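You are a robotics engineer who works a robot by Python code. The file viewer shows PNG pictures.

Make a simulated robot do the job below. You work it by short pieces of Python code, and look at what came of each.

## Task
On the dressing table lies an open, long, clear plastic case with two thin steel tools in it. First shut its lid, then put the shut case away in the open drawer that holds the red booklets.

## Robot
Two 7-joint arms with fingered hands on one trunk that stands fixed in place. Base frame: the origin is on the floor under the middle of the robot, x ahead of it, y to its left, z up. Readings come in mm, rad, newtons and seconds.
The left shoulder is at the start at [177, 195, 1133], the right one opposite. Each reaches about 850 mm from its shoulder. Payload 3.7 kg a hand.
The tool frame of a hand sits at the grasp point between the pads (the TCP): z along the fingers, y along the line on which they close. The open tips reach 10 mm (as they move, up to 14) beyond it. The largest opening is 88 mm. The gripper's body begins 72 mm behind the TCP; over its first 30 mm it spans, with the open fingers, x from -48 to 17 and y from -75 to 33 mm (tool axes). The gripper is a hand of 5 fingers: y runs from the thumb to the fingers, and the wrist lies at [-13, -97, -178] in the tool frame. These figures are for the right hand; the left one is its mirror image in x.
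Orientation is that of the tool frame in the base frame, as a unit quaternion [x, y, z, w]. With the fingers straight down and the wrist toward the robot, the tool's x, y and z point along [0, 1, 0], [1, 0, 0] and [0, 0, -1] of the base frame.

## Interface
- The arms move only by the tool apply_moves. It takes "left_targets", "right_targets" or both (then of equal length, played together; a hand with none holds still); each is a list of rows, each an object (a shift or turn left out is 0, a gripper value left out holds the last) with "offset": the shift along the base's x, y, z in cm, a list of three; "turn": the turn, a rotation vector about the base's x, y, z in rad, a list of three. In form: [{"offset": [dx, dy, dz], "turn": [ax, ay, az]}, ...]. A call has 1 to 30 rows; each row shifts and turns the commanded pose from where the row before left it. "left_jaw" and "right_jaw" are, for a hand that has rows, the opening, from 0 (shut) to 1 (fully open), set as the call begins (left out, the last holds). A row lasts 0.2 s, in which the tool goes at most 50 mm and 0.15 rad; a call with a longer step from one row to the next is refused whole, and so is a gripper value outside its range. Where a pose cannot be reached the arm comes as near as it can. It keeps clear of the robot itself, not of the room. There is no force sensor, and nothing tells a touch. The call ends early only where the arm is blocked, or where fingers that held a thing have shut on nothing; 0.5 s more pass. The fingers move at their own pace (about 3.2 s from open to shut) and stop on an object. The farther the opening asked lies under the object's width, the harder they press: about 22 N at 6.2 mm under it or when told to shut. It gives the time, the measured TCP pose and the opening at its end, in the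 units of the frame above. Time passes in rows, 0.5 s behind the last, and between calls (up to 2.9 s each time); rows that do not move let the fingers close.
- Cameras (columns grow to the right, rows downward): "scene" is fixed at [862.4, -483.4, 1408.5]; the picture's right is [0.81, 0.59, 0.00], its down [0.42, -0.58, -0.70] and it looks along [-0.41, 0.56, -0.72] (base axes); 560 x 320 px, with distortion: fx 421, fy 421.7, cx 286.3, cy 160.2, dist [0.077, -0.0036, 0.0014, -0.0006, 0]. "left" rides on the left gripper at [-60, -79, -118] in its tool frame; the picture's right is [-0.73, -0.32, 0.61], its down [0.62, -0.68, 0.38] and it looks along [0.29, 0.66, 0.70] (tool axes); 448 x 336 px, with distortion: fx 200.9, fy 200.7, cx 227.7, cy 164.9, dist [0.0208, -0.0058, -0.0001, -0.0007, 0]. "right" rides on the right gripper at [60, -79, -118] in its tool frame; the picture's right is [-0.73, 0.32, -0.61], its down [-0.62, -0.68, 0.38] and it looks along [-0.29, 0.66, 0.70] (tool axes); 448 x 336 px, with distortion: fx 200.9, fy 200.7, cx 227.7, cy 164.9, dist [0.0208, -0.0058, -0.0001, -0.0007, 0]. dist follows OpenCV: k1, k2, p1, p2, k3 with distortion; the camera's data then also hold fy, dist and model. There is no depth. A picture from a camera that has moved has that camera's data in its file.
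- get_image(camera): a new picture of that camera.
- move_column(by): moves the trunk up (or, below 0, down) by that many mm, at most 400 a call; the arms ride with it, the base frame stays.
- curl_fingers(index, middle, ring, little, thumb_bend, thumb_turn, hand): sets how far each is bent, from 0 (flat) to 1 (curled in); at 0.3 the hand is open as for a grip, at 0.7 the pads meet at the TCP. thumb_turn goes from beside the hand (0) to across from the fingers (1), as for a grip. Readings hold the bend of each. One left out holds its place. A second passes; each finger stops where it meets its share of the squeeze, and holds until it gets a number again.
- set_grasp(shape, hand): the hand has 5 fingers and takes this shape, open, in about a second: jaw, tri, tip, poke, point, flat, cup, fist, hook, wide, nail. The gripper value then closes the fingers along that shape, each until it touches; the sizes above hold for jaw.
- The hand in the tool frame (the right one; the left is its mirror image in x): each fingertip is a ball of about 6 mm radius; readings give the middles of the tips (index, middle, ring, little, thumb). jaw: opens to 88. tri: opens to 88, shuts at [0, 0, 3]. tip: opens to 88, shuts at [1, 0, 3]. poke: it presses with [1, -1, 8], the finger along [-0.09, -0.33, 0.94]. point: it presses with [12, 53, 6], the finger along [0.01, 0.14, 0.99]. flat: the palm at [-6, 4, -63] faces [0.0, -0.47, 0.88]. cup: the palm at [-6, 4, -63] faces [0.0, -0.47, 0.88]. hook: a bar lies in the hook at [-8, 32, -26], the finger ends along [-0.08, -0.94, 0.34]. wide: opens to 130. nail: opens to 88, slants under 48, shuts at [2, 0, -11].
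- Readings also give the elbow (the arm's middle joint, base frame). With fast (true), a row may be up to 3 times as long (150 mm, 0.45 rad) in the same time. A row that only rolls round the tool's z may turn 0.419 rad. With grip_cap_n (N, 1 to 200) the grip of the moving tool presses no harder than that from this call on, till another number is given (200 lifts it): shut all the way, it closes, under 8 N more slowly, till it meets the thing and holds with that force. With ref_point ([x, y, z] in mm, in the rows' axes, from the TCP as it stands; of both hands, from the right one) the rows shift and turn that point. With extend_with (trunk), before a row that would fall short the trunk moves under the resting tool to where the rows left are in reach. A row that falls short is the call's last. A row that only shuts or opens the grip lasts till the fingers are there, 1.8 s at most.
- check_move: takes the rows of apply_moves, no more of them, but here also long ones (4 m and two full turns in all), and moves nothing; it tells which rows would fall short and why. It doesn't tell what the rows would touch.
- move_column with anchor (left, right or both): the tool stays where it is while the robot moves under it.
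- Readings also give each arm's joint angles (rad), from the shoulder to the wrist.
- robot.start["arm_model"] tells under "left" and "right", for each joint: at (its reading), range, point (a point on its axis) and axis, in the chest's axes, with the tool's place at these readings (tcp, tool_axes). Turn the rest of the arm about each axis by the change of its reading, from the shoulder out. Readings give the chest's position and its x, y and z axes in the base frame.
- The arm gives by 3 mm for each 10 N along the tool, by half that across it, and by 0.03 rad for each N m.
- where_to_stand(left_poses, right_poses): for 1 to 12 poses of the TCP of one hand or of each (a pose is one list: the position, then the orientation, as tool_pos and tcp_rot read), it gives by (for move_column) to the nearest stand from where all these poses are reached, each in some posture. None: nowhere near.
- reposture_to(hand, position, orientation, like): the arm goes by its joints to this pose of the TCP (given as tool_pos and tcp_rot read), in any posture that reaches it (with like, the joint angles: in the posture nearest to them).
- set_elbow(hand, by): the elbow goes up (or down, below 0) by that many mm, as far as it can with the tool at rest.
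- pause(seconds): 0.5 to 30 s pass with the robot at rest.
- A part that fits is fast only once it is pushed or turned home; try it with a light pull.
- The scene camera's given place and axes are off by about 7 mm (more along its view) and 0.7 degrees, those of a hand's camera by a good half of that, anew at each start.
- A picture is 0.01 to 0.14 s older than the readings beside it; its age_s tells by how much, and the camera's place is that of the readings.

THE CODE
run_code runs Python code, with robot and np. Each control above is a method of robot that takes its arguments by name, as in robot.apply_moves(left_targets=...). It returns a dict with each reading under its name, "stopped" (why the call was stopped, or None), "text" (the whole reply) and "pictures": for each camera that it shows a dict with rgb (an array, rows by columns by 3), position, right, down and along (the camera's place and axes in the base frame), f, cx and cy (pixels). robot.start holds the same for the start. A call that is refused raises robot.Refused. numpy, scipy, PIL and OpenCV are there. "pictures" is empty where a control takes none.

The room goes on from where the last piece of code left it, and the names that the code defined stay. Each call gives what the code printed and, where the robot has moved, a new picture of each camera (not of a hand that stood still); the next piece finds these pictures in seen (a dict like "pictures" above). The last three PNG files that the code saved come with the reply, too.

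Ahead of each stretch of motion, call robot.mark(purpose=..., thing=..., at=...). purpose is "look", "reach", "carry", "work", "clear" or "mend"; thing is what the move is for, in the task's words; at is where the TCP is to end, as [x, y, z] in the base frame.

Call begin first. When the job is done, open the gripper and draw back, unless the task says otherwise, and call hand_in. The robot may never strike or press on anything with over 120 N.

Request:
begin()

```text
The code runs in /workdir/runs/start0.
t: 0.0
left_tool_pos: [565.6, 195.5, 969.0]
left_tcp_rot: [0.707, 0.707, 0.0, 0.0]
left_finger_gap: 87.9
left_shape: jaw
left_bend: [0.3, 0.3, 0.3, 0.3, 0.3, 0.97]
left_fingertips: [[-5.2, 48.8, 2.5], [9.1, 49.4, 2.6], [22.8, 50.9, -0.2], [35.9, 47.8, -15.5], [-0.7, -50.8, 0.5]]
left_joint angles: [1.063, 0.7, -0.36, 2.389, 0.698, -1.967, 0.789]
left_elbow: [353.3, 400.1, 935.3]
right_tool_pos: [494.9, -327.8, 1026.8]
right_tcp_rot: [0.708, 0.706, 0.0, 0.0]
right_finger_gap: 87.7
right_shape: jaw
right_bend: [0.3, 0.3, 0.3, 0.3, 0.3, 0.97]
right_fingertips: [[5.6, 48.4, 2.1], [-9.2, 49.8, 2.4], [-22.6, 50.9, -0.4], [-35.7, 48.1, -15.6], [-0.1, -49.8, 1.3]]
right_joint angles: [0.283, 1.318, 0.59, 2.452, -1.861, 1.56, -2.421]
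right_elbow: [193.0, -521.3, 1065.5]
trunk travel left (down, up): [-157.0, 259.0]
chest position: [159.6, -0.3, 1142.0]
chest axes: [[0.9031, -0.0002, -0.4294], [0.0002, 1.0, 0.0], [0.4294, -0.0001, 0.9031]]
at 0 s; pictures: scene, right, left
```

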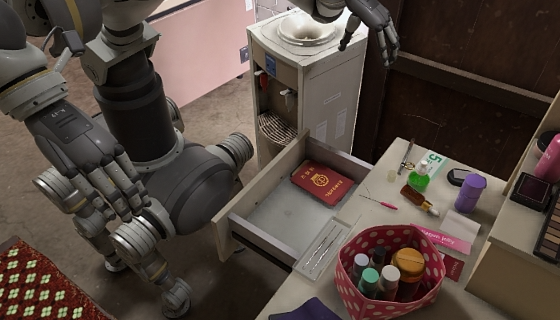

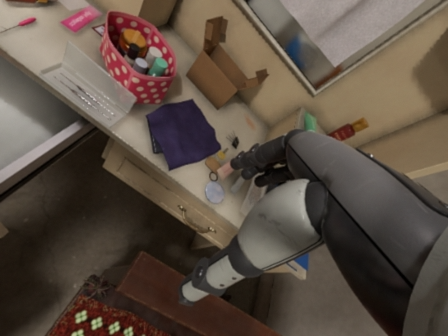

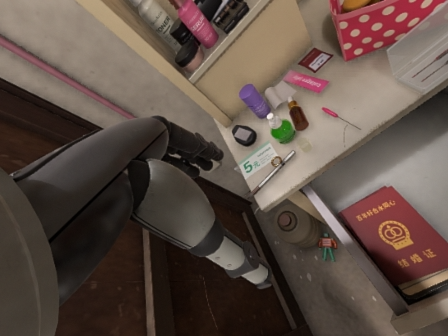

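```python
from PIL import Image
import cv2, json
S=robot.start
print(S.keys())
for k,p in S['pictures'].items():
    print(k,{a:b for a,b in p.items() if a!='rgb'})
print(S['arm_model'])
def save(p,name,box=None,s=3):
    im=Image.fromarray(p['rgb'])
    if box: im=im.crop(box)
    im=im.resize((im.width*s,im.height*s),Image.BICUBIC); im.save(name)
P0=S['pictures']
save(P0['scene'],'a.png',(200,110,480,320),5)
save(P0['right'],'b.png',(0,0,224,200),6)
save(P0['left'],'c.png',(224,0,448,336),4)
```

```text
dict_keys(['stopped', 'text', 't', 'left_tool_pos', 'left_tcp_rot', 'left_finger_gap', 'left_shape', 'left_bend', 'left_fingertips', 'left_joint angles', 'left_elbow', 'right_tool_pos', 'right_tcp_rot', 'right_finger_gap', 'right_shape', 'right_bend', 'right_fingertips', 'right_joint angles', 'right_elbow', 'trunk travel left (down, up)', 'chest position', 'chest axes', 'pictures', 'arm_model'])
scene {'position': array([ 862.4, -483.4, 1408.5]), 'right': array([0.8104, 0.5859, 0.    ]), 'down': array([ 0.4201, -0.581 , -0.6971]), 'along': array([-0.4084,  0.5649, -0.717 ]), 'f': 421.0, 'cx': 286.3, 'cy': 160.2, 'fy': 421.7, 'dist': array([ 0.077 , -0.0036,  0.0014, -0.0006,  0.    ]), 'model': 'radial', 'age_s': 0.028}
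right {'position': array([ 414.7, -268.4, 1143.3]), 'right': array([ 0.3238, -0.7261,  0.6066]), 'down': array([-0.6817, -0.6237, -0.3825]), 'along': array([ 0.6561, -0.2897, -0.6969]), 'f': 200.9, 'cx': 227.7, 'cy': 164.9, 'fy': 200.7, 'dist': array([ 0.0208, -0.0058, -0.0001, -0.0007,  0.    ]), 'model': 'radial', 'age_s': 0.03}
left {'position': array([ 487.3,  134. , 1086.2]), 'right': array([-0.3237, -0.7263, -0.6064]), 'down': array([-0.6803,  0.6241, -0.3844]), 'along': array([ 0.6576,  0.288 , -0.6962]), 'f': 200.9, 'cx': 227.7, 'cy': 164.9, 'fy': 200.7, 'dist': array([ 0.0208, -0.0058, -0.0001, -0.0007,  0.    ]), 'model': 'radial', 'age_s': 0.033}
{'left': {'at': [1.06273, 0.69935, -0.36024, 2.38953, 0.69813, -1.96768, 0.78889], 'range': [[-1.15192, 2.96706], [-0.40143, 2.56563], [-2.56563, 2.56563], [0.03491, 2.51327], [-2.86234, 2.86234], [-2.00713, 2.00713], [-3.00197, 3.00197]], 'point': [[20.0, 125.0, 0.0], [20.0, 195.0, 0.0], [86.8, 259.3, -37.2], [262.1, 401.1, -102.7], [286.0, 344.1, -20.6], [277.3, 207.4, 137.1], [326.0, 207.4, 111.7]], 'axis': [[0.0, -1.0, 0.0], [0.4864, 0.0, 0.8737], [-0.6686, -0.6437, 0.3722], [0.3549, -0.7161, -0.6011], [0.0419, 0.6544, -0.755], [-0.3286, -0.7046, -0.629], [-0.8864, 0.0001, 0.4629]], 'slides': [False, False, False, False, False, False, False], 'tcp': [441.1, 194.8, 18.1], 'tool_axes': [[0.0002, 1.0, 0.0], [0.9031, -0.0002, 0.4293], [0.4293, 0.0, -0.9031]]}, 'right': {'at': [0.28274, 1.31825, 0.5901, 2.45254, -1.86052, 1.55998, -2.42147], 'range': [[-1.15192, 2.96706], [-0.40143, 2.56563], [-2.56563, 2.56563], [0.03491, 2.51327], [-2.86234, 2.86234], [-2.00713, 2.00713], [-3.00197, 3.00197]], 'point': [[20.0, -125.0, 0.0], [20.0, -195.0, 0.0], [27.0, -291.7, -24.0], [62.6, -521.4, -57.4], [114.1, -478.3, 20.4], [188.9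, -340.7, 158.6], [237.7, -340.7, 133.1]], 'axis': [[0.0, -1.0, 0.0], [-0.9603, 0.0, -0.279], [0.0697, -0.9683, -0.2399], [-0.7588, -0.2076, 0.6174], [0.3579, 0.659, 0.6615], [-0.3048, 0.7521, -0.5844], [0.8864, -0.0005, -0.4629]], 'slides': [False, False, False, False, False, False, False], 'tcp': [352.8, -328.1, 39.6], 'tool_axes': [[0.0007, 1.0, 0.0003], [0.9032, -0.0008, 0.4293], [0.4293, 0.0, -0.9032]]}}
at 0 s; pictures: a.png, b.png, c.png
```

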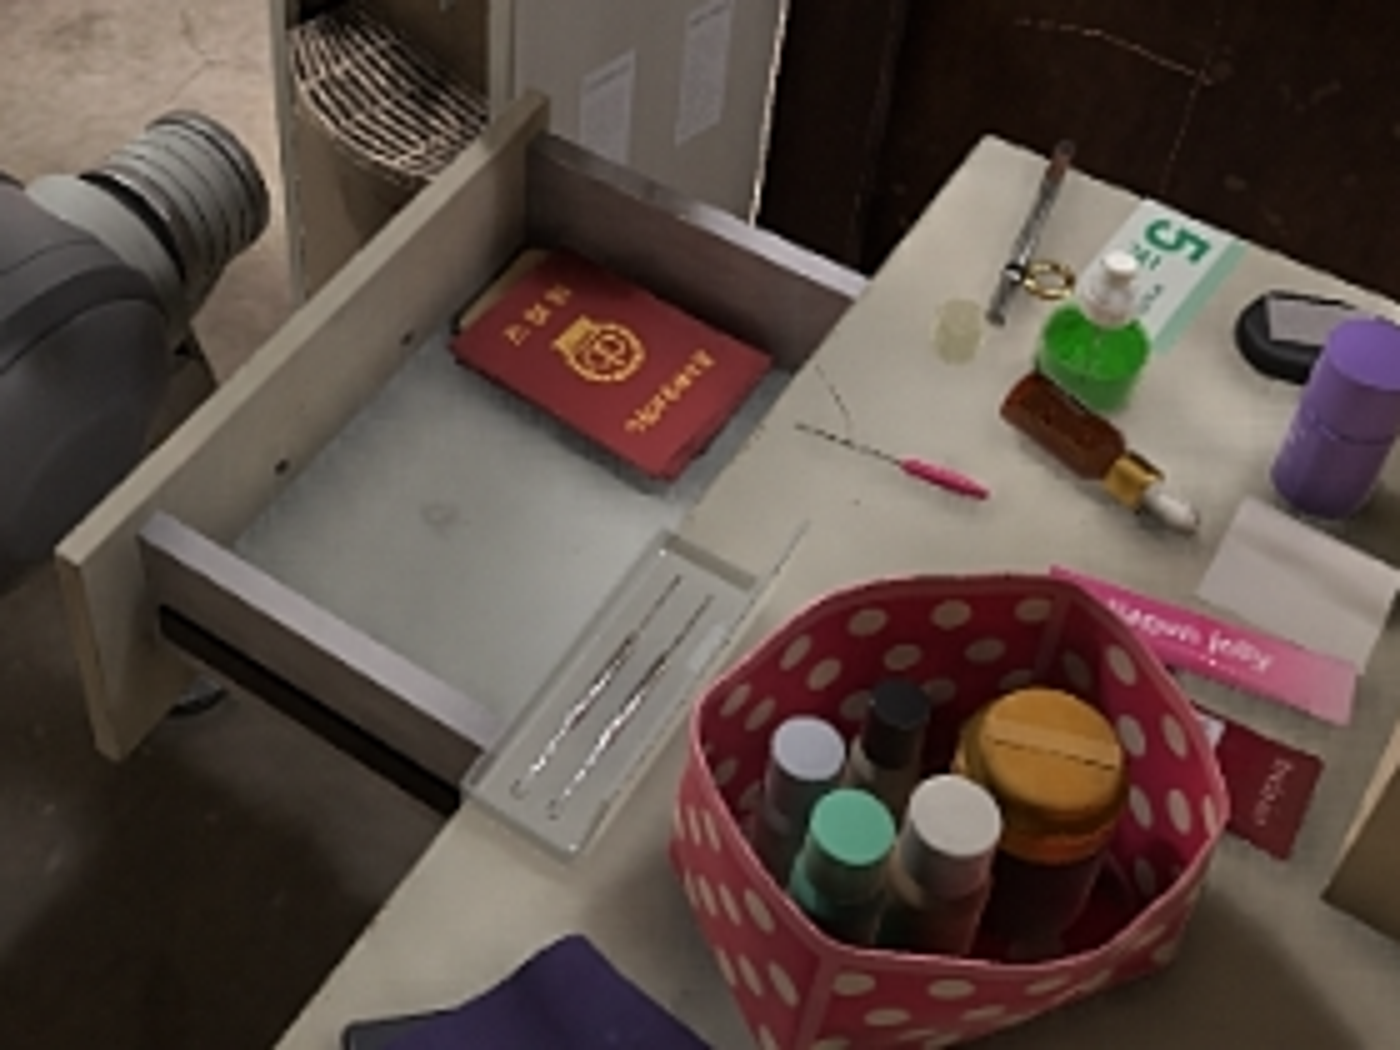

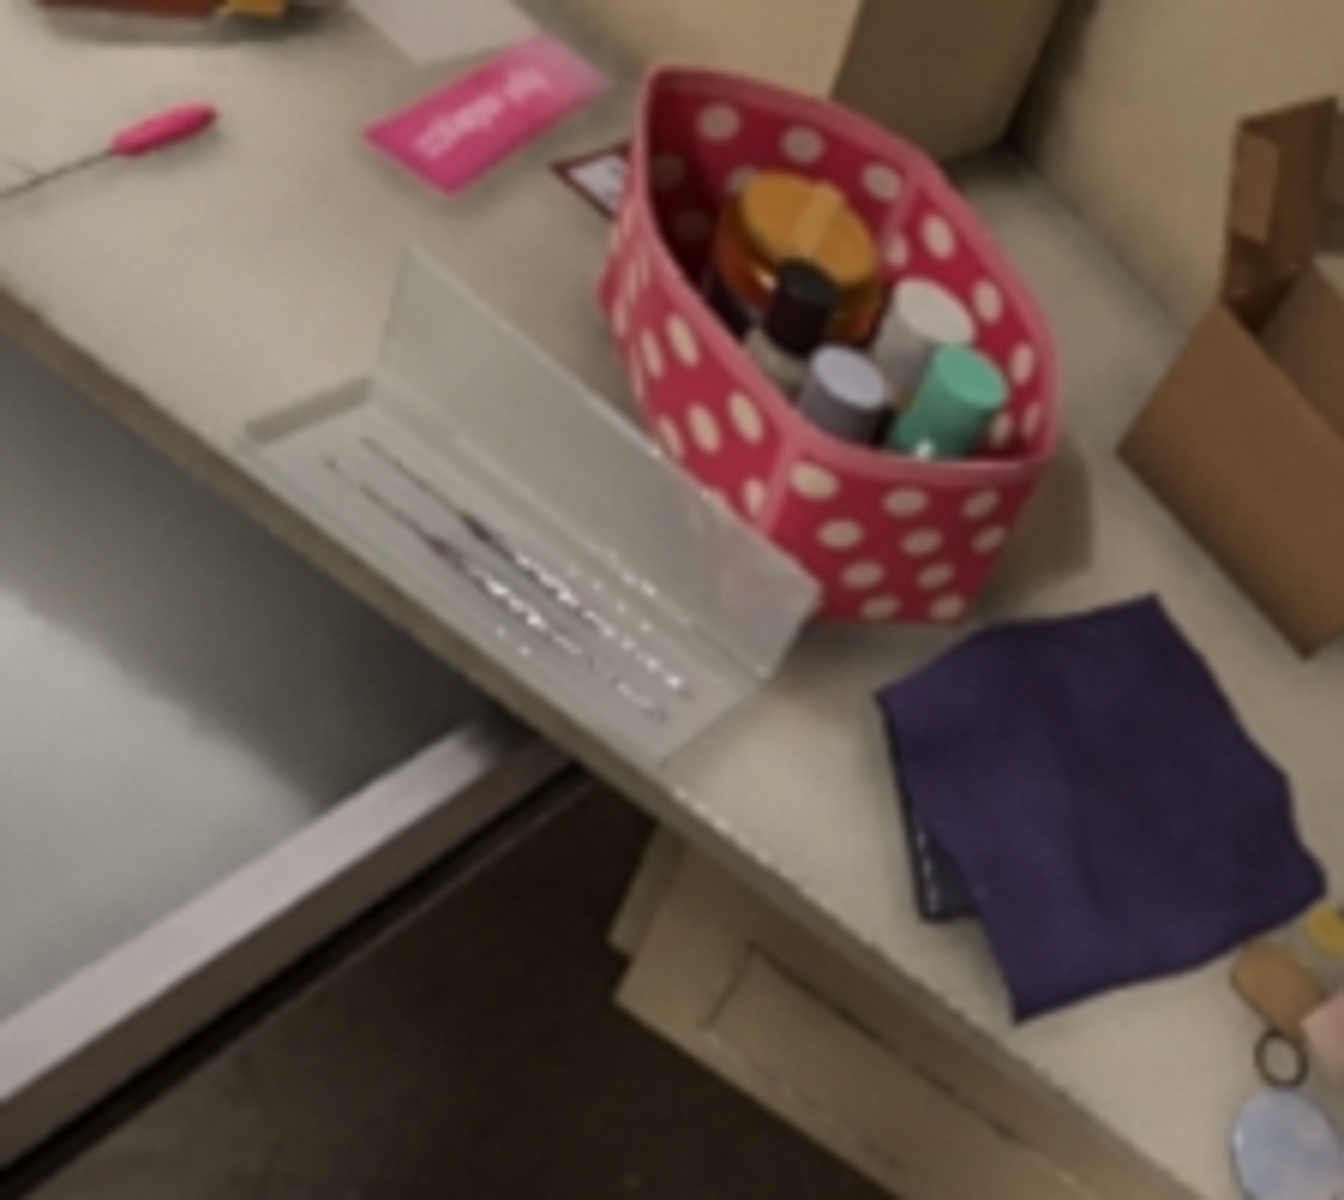

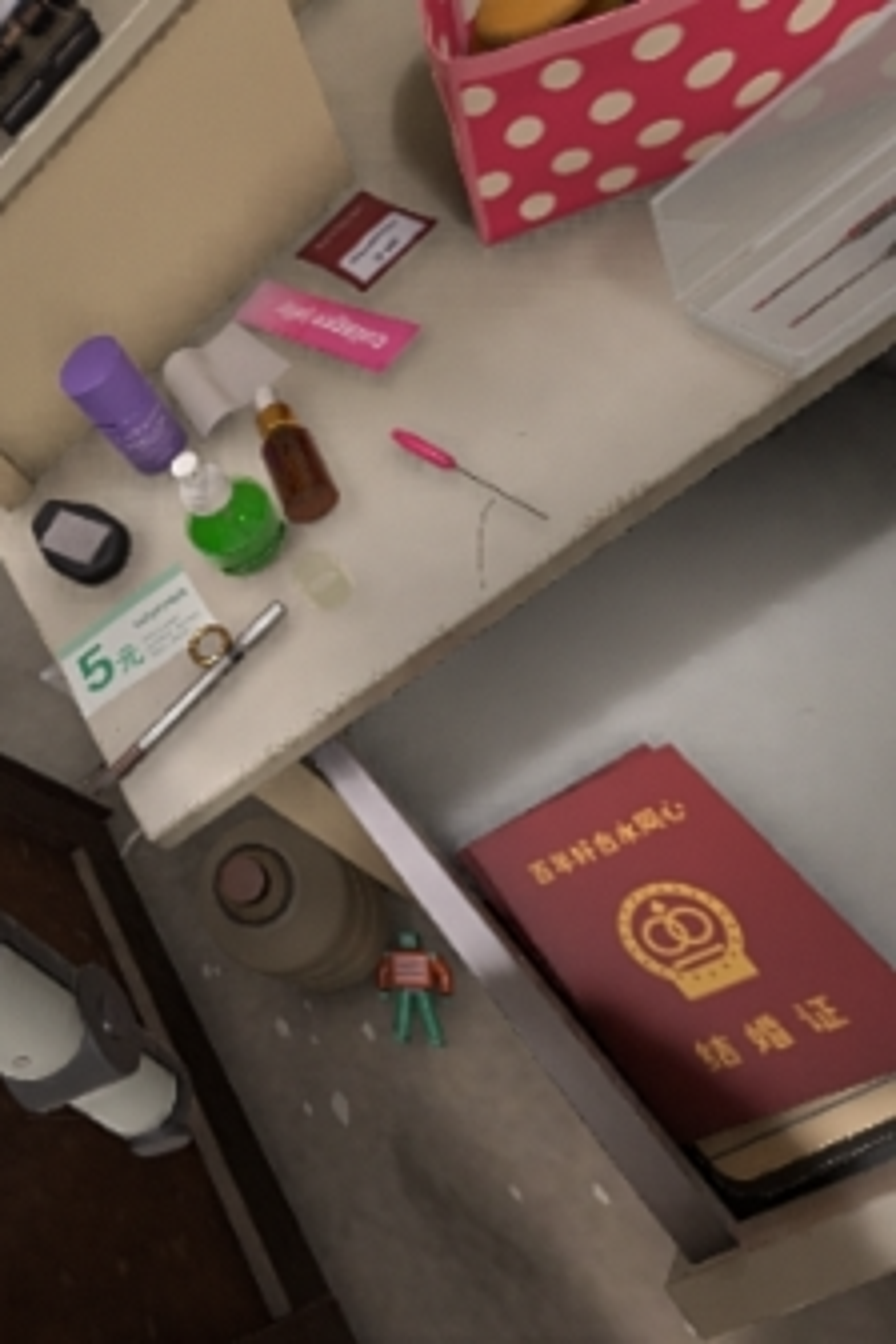

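```python
from scipy.spatial.transform import Rotation as Rot
np.set_printoptions(precision=1,suppress=True)
def KD(p): return np.array([[p['f'],0,p['cx']],[0,p['fy'],p['cy']],[0,0,1.]]), np.array(p['dist'],float)
def ray(p,uv):
    K,D=KD(p); x=cv2.undistortPoints(np.array([[uv]],float),K,D)[0,0]
    d=x[0]*p['right']+x[1]*p['down']+p['along']; return np.array(p['position'],float),d/np.linalg.norm(d)
def proj(p,X):
    K,D=KD(p); X=np.atleast_2d(X)-p['position']
    c=np.stack([X@p['right'],X@p['down'],X@p['along']],1)
    return cv2.projectPoints(c,np.zeros(3),np.zeros(3),K,D)[0][:,0]
def tri(*obs):
    A=np.zeros((3,3));b=np.zeros(3);rs=[]
    for p,uv in obs:
        o,d=ray(p,uv);M=np.eye(3)-np.outer(d,d);A+=M;b+=M@o;rs.append((o,M))
    X=np.linalg.solve(A,b); return X,[round(float(np.linalg.norm(M@(X-o))),1) for o,M in rs]
def onz(p,uv,z):
    o,d=ray(p,uv); return o+d*(z-o[2])/d[2]
def A(x,y): return (P0['scene'],(200+(x+.5)/5-.5,110+(y+.5)/5-.5))
def B(x,y): return (P0['right'],((x+.5)/6-.5,(y+.5)/6-.5))
def C(x,y): return (P0['left'],(224+(x+.5)/4-.5,(y+.5)/4-.5))
pts={'pinktool end':[A(988,494),B(215,114),C(392,433)],
'pinktool neck':[A(903,464),B(112,150),C(455,466)],
'needle tip':[A(796,427),C(548,518)],
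'table corner':[A(988,135),C(152,843)],
'lid top left':[A(808,522),B(413,247),C(652,203)],
'hinge left':[A(757,580),B(372,378),C(678,297)],
'front left top':[A(668,532),B(240,432),C(797,372)],
'front right':[A(462,790),B(660,765)],
'hinge right':[A(572,855),B(765,680)],
'pink sachet c':[A(1053,568),B(364,133),C(384,373)],
'booklet corner':[A(772,355),C(463,852)],
'booklet corner2':[A(660,476),C(645,745)],
'drawer far side front':[A(535,135),C(712,1255)],
}
for k,v in pts.items(): print(k,*tri(*v))
```

```text
pinktool end [741.4  50.7 762.5] [3.6, 4.9, 4.8]
pinktool neck [706.9  46.3 761.1] [4.2, 6.4, 4.8]
needle tip [666.5  37.2 757.8] [1.8, 1.8]
table corner [652.3 245.8 754.2] [3.9, 3.9]
lid top left [705.4 -41.9 815.9] [3.3, 5.2, 4.2]
hinge left [693.5 -43.1 773.2] [4.3, 6.4, 7.2]
front left top [651.1 -40.5 765.8] [3.3, 4.5, 2.3]
front right [ 649.7 -170.7  755.3] [1.4, 1.4]
hinge right [ 696.1 -172.6  764.4] [1.8, 1.8]
pink sachet c [774.9  32.8 762.8] [3.7, 4.7, 3.1]
booklet corner [606.4 146.  661.1] [1.5, 1.5]
booklet corner2 [602.9  57.  658.4] [4.3, 4.3]
drawer far side front [457.2 164.5 707.1] [1.3, 1.3]
at 0 s; pictures: none, as the robot has not moved
```

```python
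def grab(cam,n=6):
    ps=[]
    for i in range(n):
        r=robot.get_image(camera=cam); ps.append(r['pictures'][cam])
    p=dict(ps[-1]); p['rgb']=np.clip(np.mean([q['rgb'].astype(float) for q in ps],0)+.5,0,255).astype(np.uint8); return p
Q0={c:grab(c,4) for c in ['scene','right','left']}
save(Q0['scene'],'a.png',(280,200,380,300),12)
save(Q0['right'],'b.png',(30,30,150,140),10)
save(Q0['left'],'c.png',(320,0,448,110),10)
print(robot.get_image(camera='scene')['text'])
```

```text
taken
at 0 s; pictures: a.png, b.png, c.png
```

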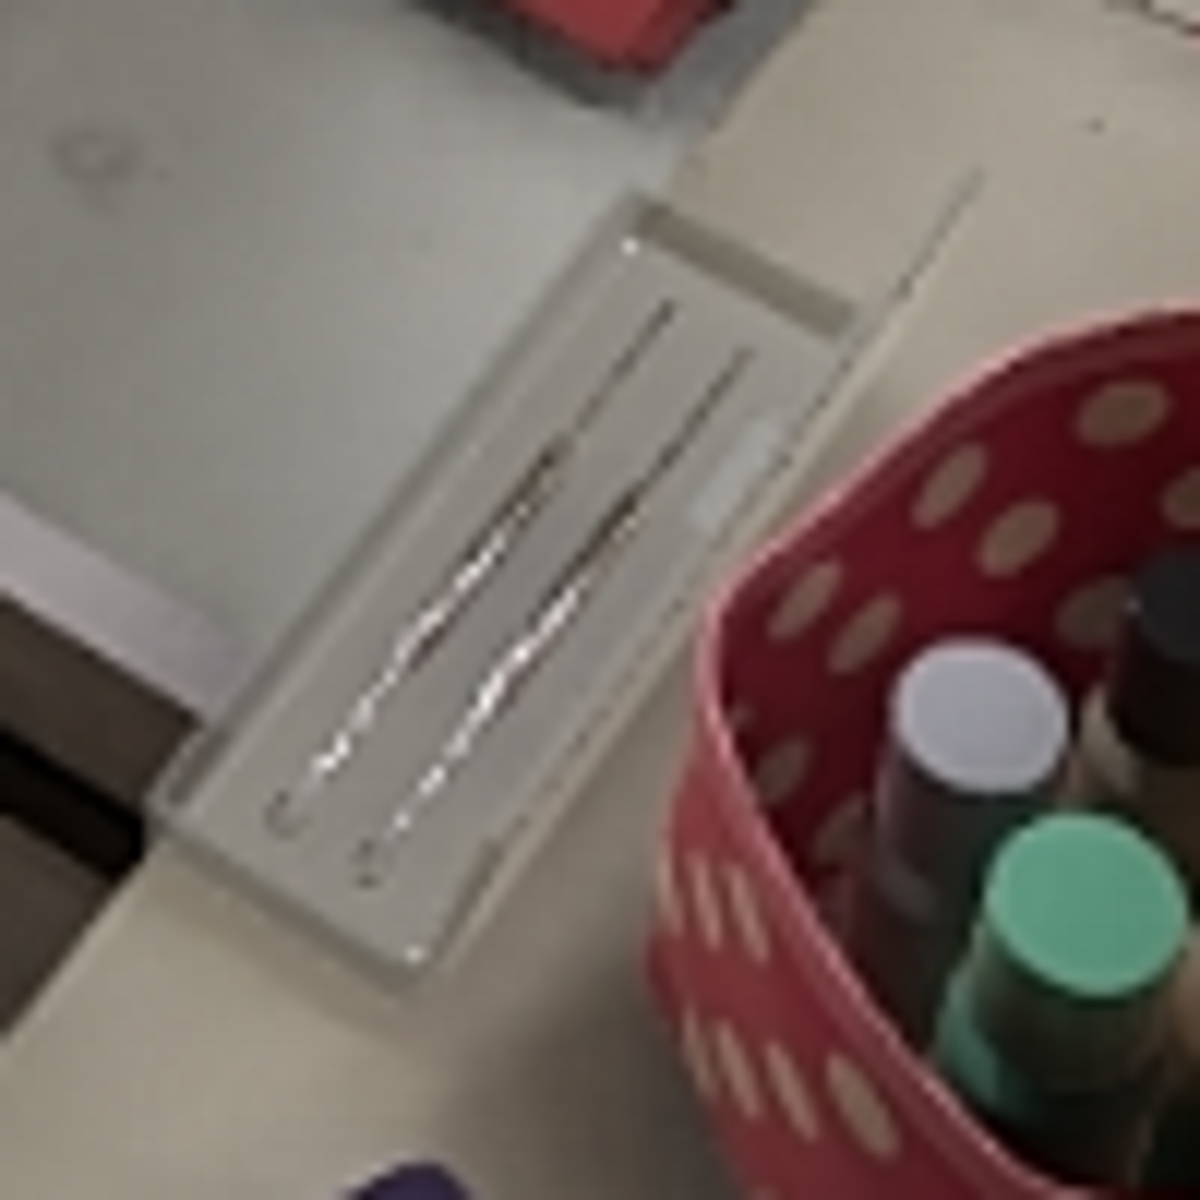

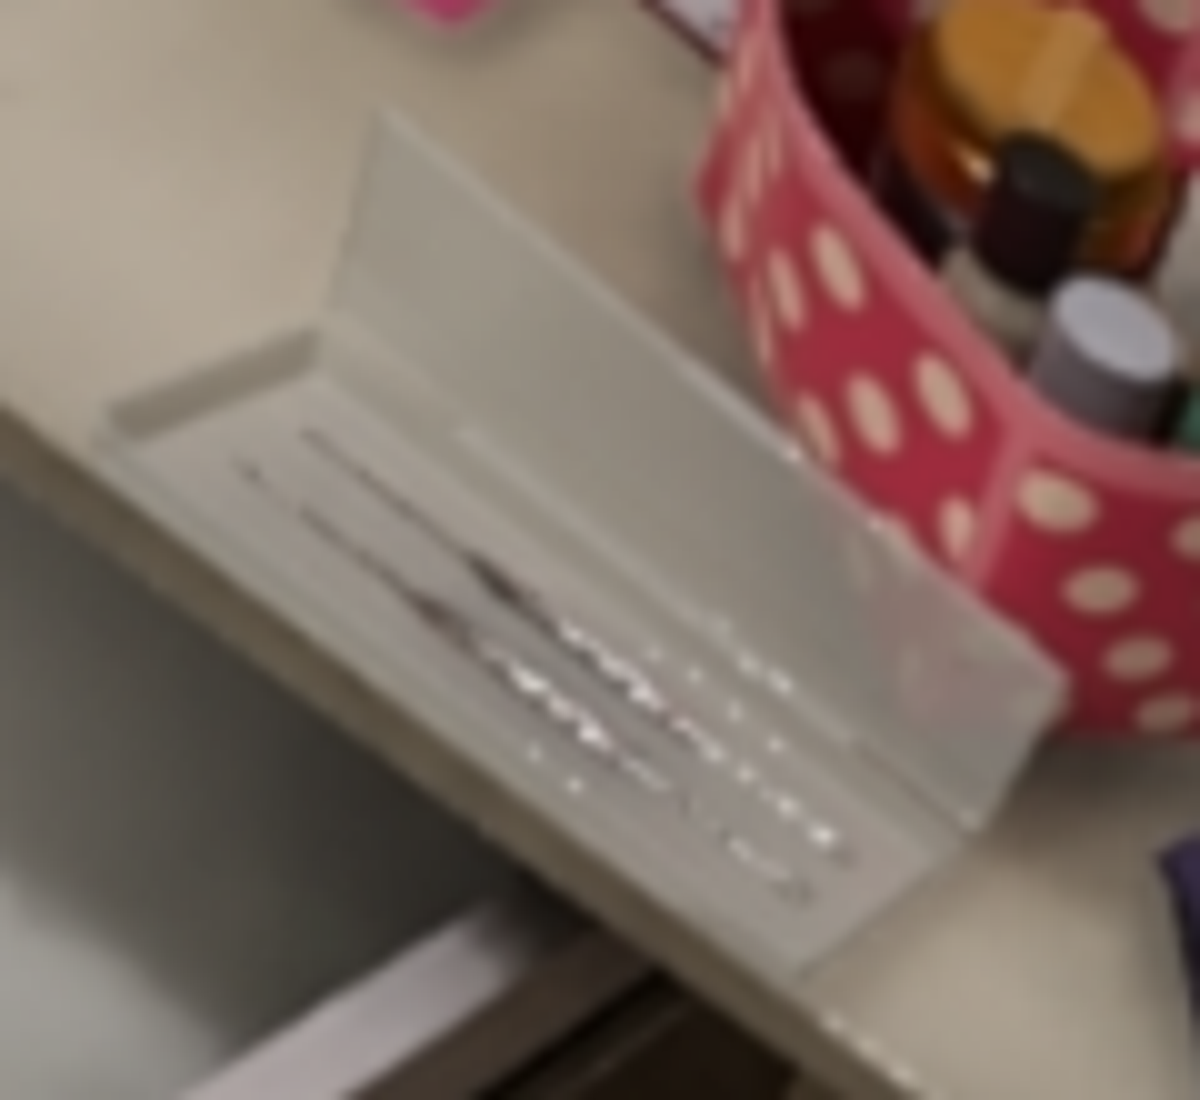

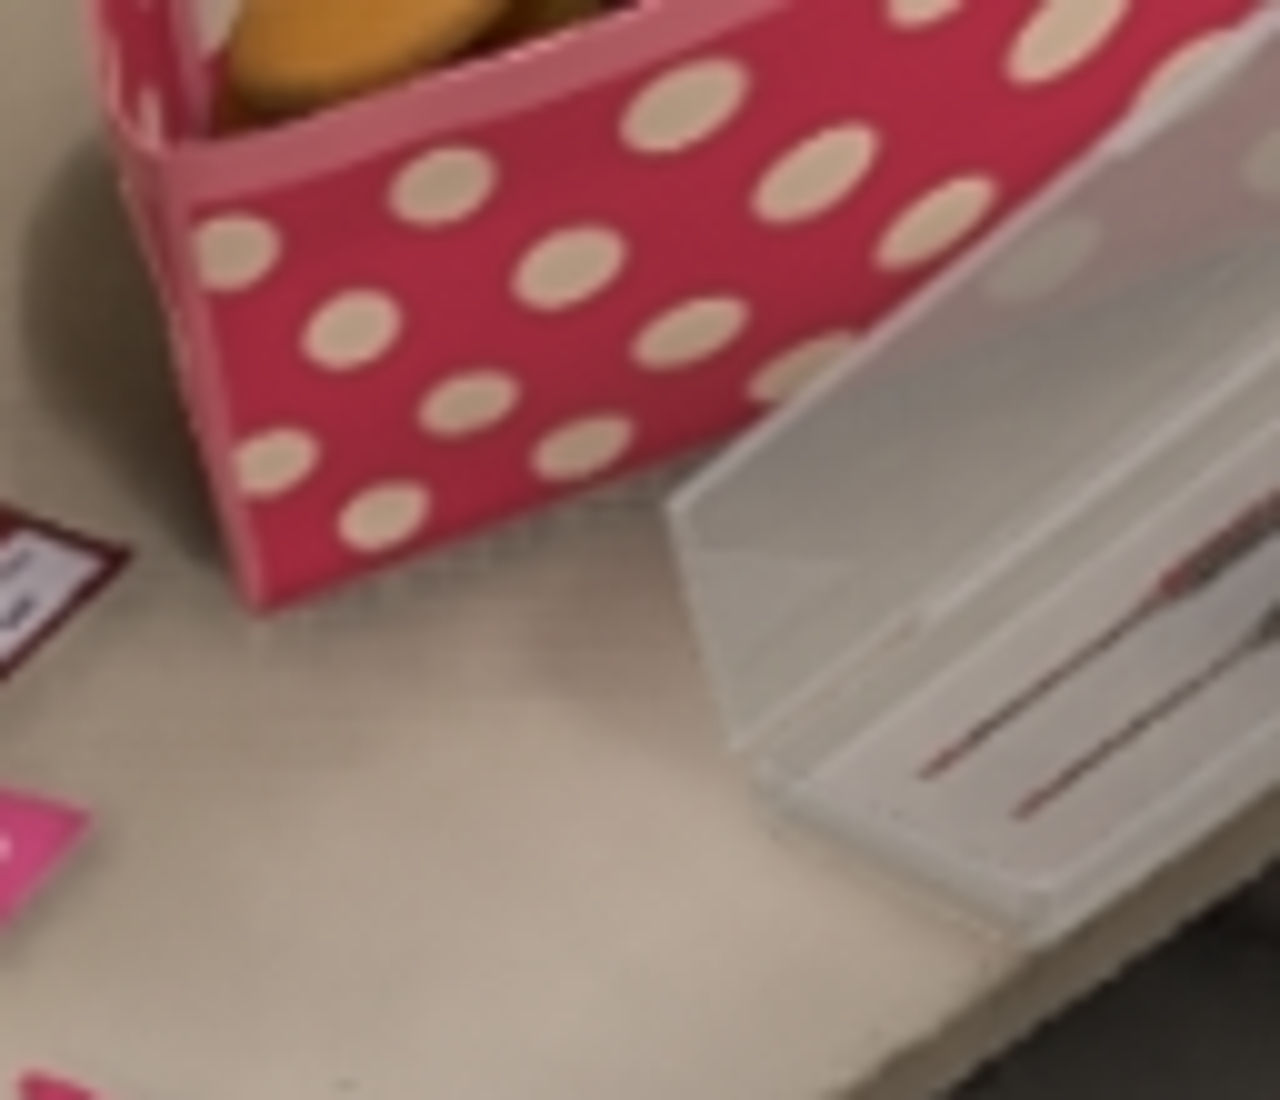

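```python
def crop(p,x0,y0,s): return lambda x,y:(p,(x0+(x+.5)/s-.5,y0+(y+.5)/s-.5))
for c in Q0: Q0[c]['cam']=c; P0[c]['cam']=c
A2=crop(P0['scene'],280,200,12);B2=crop(P0['right'],30,30,10);C2=crop(P0['left'],320,0,10)
pts={'pinktool end':[A(988,494),B(215,114),C(392,433)],
'pinktool neck':[A(903,464),B(112,150),C(455,466)],
'needle tip':[A(796,427),C(548,518)],
'T corner':[A(988,135),C(152,840)],
'T speck':[A2(1096,124),C2(346,1083)],
'lid top left':[A2(980,172),B2(383,108),C2(670,505)],
'tool1 tip':[A2(672,302),B2(238,462),C2(1016,817)],
'tool2 tip':[A2(750,350),B2(302,431),C2(921,777)],
'tool1 loop':[A2(284,818),B2(795,886)],
'tool2 loop':[A2(370,868),B2(840,852)],
'front left top':[A2(637,190),B2(100,408),C2(1040,893)],
'back left top':[A2(862,305),B2(318,322),C2(762,768)],
'front right top':[A2(146,803),B2(795,962)],
'back right top':[A2(415,965),B2(975,830)],
'lid top right':[A2(498,845),B2(1068,682)],
'pink sachet c':[A(1053,568),B(364,133),C(384,373)],
'pink sachet d':[B(448,194),C(421,325)],
'T red sachet':[B(552,168),C(364,292)],
'basket bot left':[B2(692,195),C2(256,612)],
'basket top left':[A(1075,578),B(655,68),C2(165,150)],
'basket top front':[A2(712,612),B2(1025,425)],
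'basket top right':[A(830,955),B(1050,465)],
'basket top back':[A(1228,810),B(925,165)],
'lilac cap':[A2(980,715),B2(1112,326)],
'green cap':[A2(1085,903),B(968,378)],
'white cap':[A(953,822),B(932,312)],
'black cap':[A(898,707),B(805,285)],
'booklet corner':[A(772,355),C(463,852)],
}
from scipy.optimize import least_squares
CAL={c:np.zeros(6) for c in ['scene','right','left']}
def corr(p,cal=None):
    cal=(cal or CAL)[p['cam']]
    M=np.stack([p['right'],p['down'],p['along']],1)
    M2=M@Rot.from_rotvec(cal[3:]).as_matrix()
    q=dict(p);q['position']=p['position']+M@cal[:3];q['right'],q['down'],q['along']=M2.T;return q
def bundle(pts,known=[],extra=None):
    names=list(pts);X0=np.array([tri(*pts[n])[0] for n in names]);cams=list(CAL)
    sig={'scene':[4,4,7,.008,.008,.008],'right':[2.3,2.3,3,.0045,.0045,.0045],'left':[2.3,2.3,3,.0045,.0045,.0045]}
    def f(v):
        cal={c:v[6*i:6*i+6]*sig[c] for i,c in enumerate(cams)};X=v[18:].reshape(-1,3);r=list(v[:18]);cache={}
        def cp(p):
            if id(p) not in cache: cache[id(p)]=corr(p,cal)
            return cache[id(p)]
        for n,x in zip(names,X):
            for p,uv in pts[n]: r+=list((proj(cp(p),x)[0]-uv)/.5)
        for x,(p,uv),s in known: r+=list((proj(cp(p),x)[0]-uv)/s)
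        zs=[x[2] for n,x in zip(names,X) if n.startswith('T ')]
        r+=list((np.array(zs)-np.mean(zs))/.7)
        if extra: r+=list(extra(dict(zip(names,X))))
        return np.array(r)
    s=least_squares(f,np.r_[np.zeros(18),X0.ravel()],loss='soft_l1',f_scale=2)
    for i,c in enumerate(cams): CAL[c]=s.x[6*i:6*i+6]*sig[c]; print(c,CAL[c][:3],np.degrees(CAL[c][3:]).round(2).tolist())
    out=dict(zip(names,s.x[18:].reshape(-1,3)))
    for n in names: print(n,out[n],[round(float(np.linalg.norm(proj(corr(p),out[n])[0]-uv)),1) for p,uv in pts[n]])
    return out
G=bundle(pts)
def tips(r,h):
    return np.array(r[h+'_tool_pos'])+Rot.from_quat(r[h+'_tcp_rot']).apply(np.array(r[h+'_fingertips']))
from PIL import ImageDraw
def over(p,name,box,s,X=[],lines=[],cal=True):
    im=Image.fromarray(p['rgb']).crop(box); im=im.resize((im.width*s,im.height*s),Image.BICUBIC);d=ImageDraw.Draw(im)
    q=corr(p) if cal else p
    t=lambda X:(proj(q,np.array(X,float))+.5-box[:2])*s-.5
    for x in X:
        u,v=t(x)[0]; d.ellipse([u-3,v-3,u+3,v+3],outline=(0,255,255))
    for l in lines:
        d.line([tuple(a) for a in t(l)],fill=(0,255,0))
    im.save(name)
over(P0['scene'],'a.png',(60,140,200,260),8,tips(S,'right'))
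over(P0['scene'],'b.png',(310,0,430,90),8,tips(S,'left'))
over(P0['right'],'c.png',(150,120,350,320),5,tips(S,'right'))
```

```text
scene [-0.8 -0.4 -0.4] [0.7, 0.05, 0.36]
right [ 1.4 -1.6  0.9] [0.24, 0.14, 0.05]
left [ 1.1  1.8 -0.3] [-0.08, 0.1, 0.13]
pinktool end [738.2  51.2 767.9] [0.5, 0.4, 0.5]
pinktool neck [703.6  47.2 767.3] [0.4, 0.5, 0.4]
needle tip [660.6  41.  764.8] [0.0, 0.0]
T corner [647.9 244.  765.6] [0.2, 0.1]
T speck [697.8  21.3 765.6] [0.2, 0.1]
lid top left [702.1 -40.1 821.2] [0.1, 0.3, 0.2]
tool1 tip [662.  -51.7 769.7] [0.2, 0.3, 0.2]
tool2 tip [675.9 -51.5 769.6] [0.3, 0.5, 0.4]
tool1 loop [ 662.3 -159.3  768.6] [0.1, 0.1]
tool2 loop [ 676.1 -158.4  767.2] [0.1, 0.1]
front left top [648.  -40.6 776.4] [0.2, 0.5, 0.5]
back left top [689.2 -40.3 777.6] [0.7, 0.7, 0.4]
front right top [ 646.3 -170.8  772.7] [0.1, 0.1]
back right top [ 692.4 -173.   778.8] [0.1, 0.1]
lid top right [ 703.  -173.   819.9] [0.3, 0.3]
pink sachet c [771.3  33.6 768.1] [0.1, 0.7, 0.7]
pink sachet d [776.7   8.4 768.8] [0.1, 0.1]
T red sachet [822.7   8.3 765.9] [0.4, 0.2]
basket bot left [790.8 -35.8 765.1] [0.6, 0.5]
basket top left [790.7 -39.  857.3] [0.5, 0.0, 0.5]
basket top front [ 716.  -144.7  850.7] [0.1, 0.1]
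basket top right [ 787.  -194.3  853.1] [0.3, 0.4]
basket top back [859.2 -91.5 858.3] [0.8, 1.3]
lilac cap [ 750.9 -138.2  851.4] [0.2, 0.2]
green cap [ 775.6 -162.1  864.7] [0.0, 0.1]
white cap [ 797.3 -137.6  856.4] [0.7, 1.0]
black cap [ 766.8 -110.8  853.6] [0.3, 0.4]
booklet corner [601.2 147.1 673.4] [0.4, 0.2]
at 0 s; pictures: a.png, b.png, c.png
```

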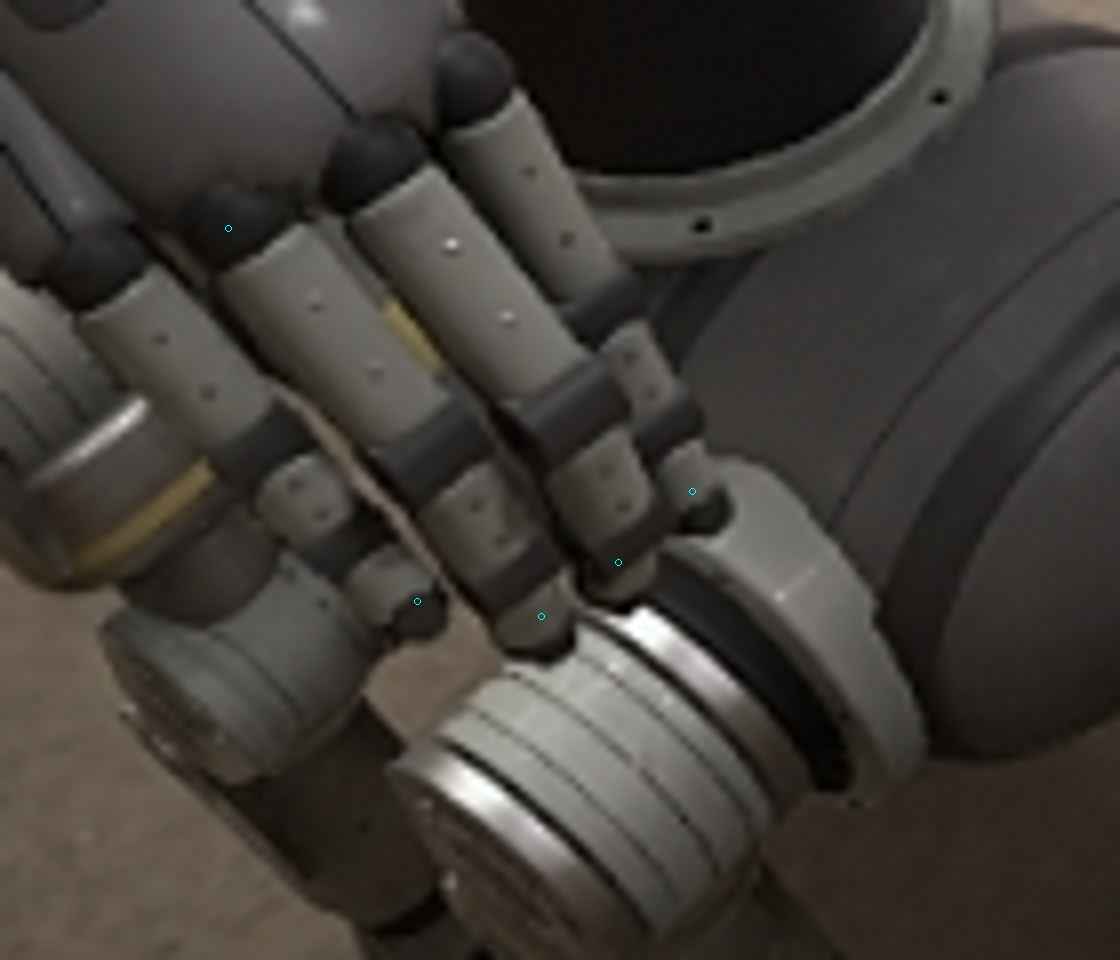

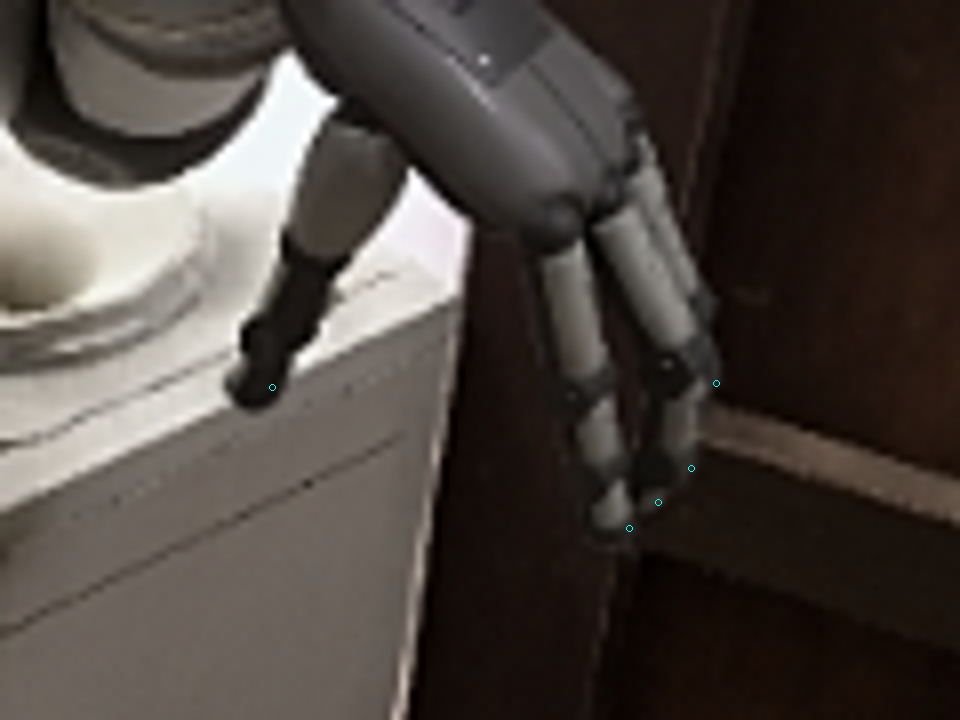

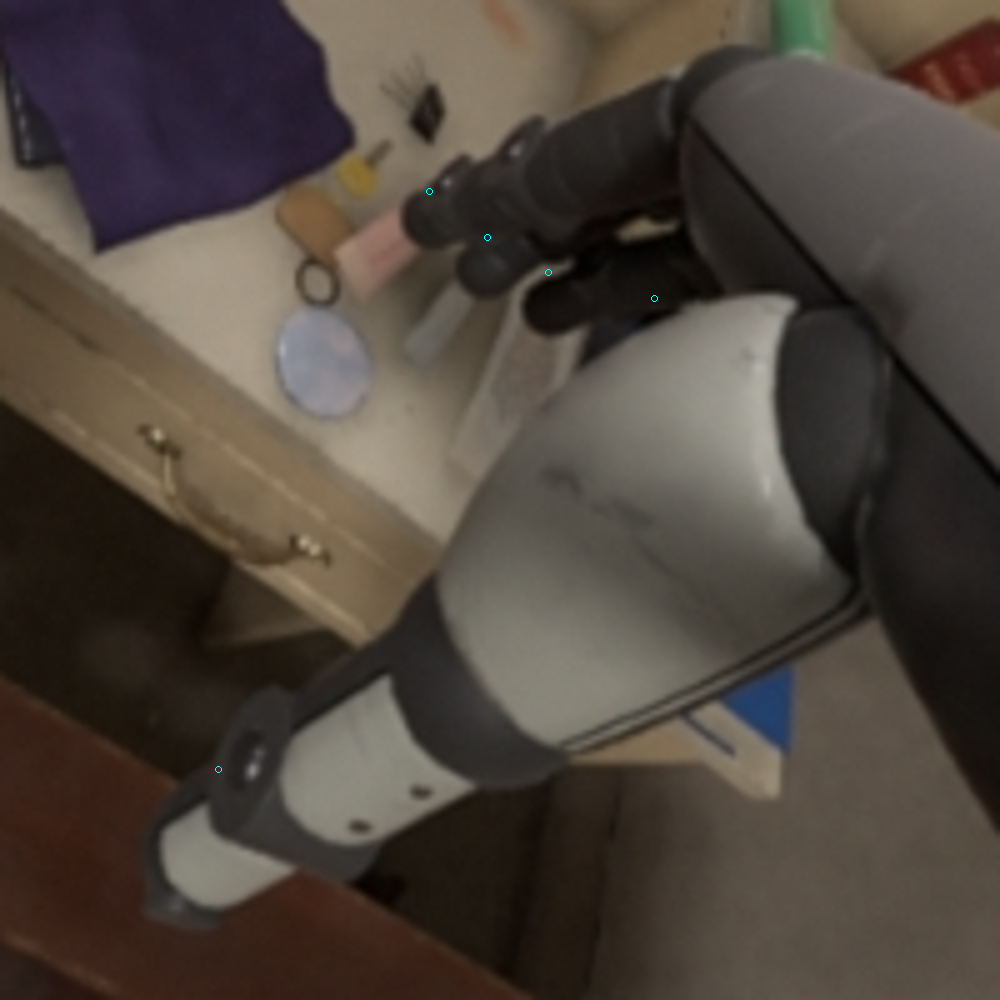

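```python
def gam(p,g=.6):
    q=dict(p);q['rgb']=(255*(p['rgb']/255.)**g).astype(np.uint8);return q
over(gam(Q0['left']),'a.png',(150,110,290,300),7,tips(S,'left'),cal=False)
over(gam(Q0['right']),'b.png',(165,125,305,315),7,tips(S,'right'),cal=False)
over(gam(Q0['scene']),'c.png',(330,20,410,80),14,tips(S,'left'),cal=False)
```

```text
at 0 s; pictures: a.png, b.png, c.png
```

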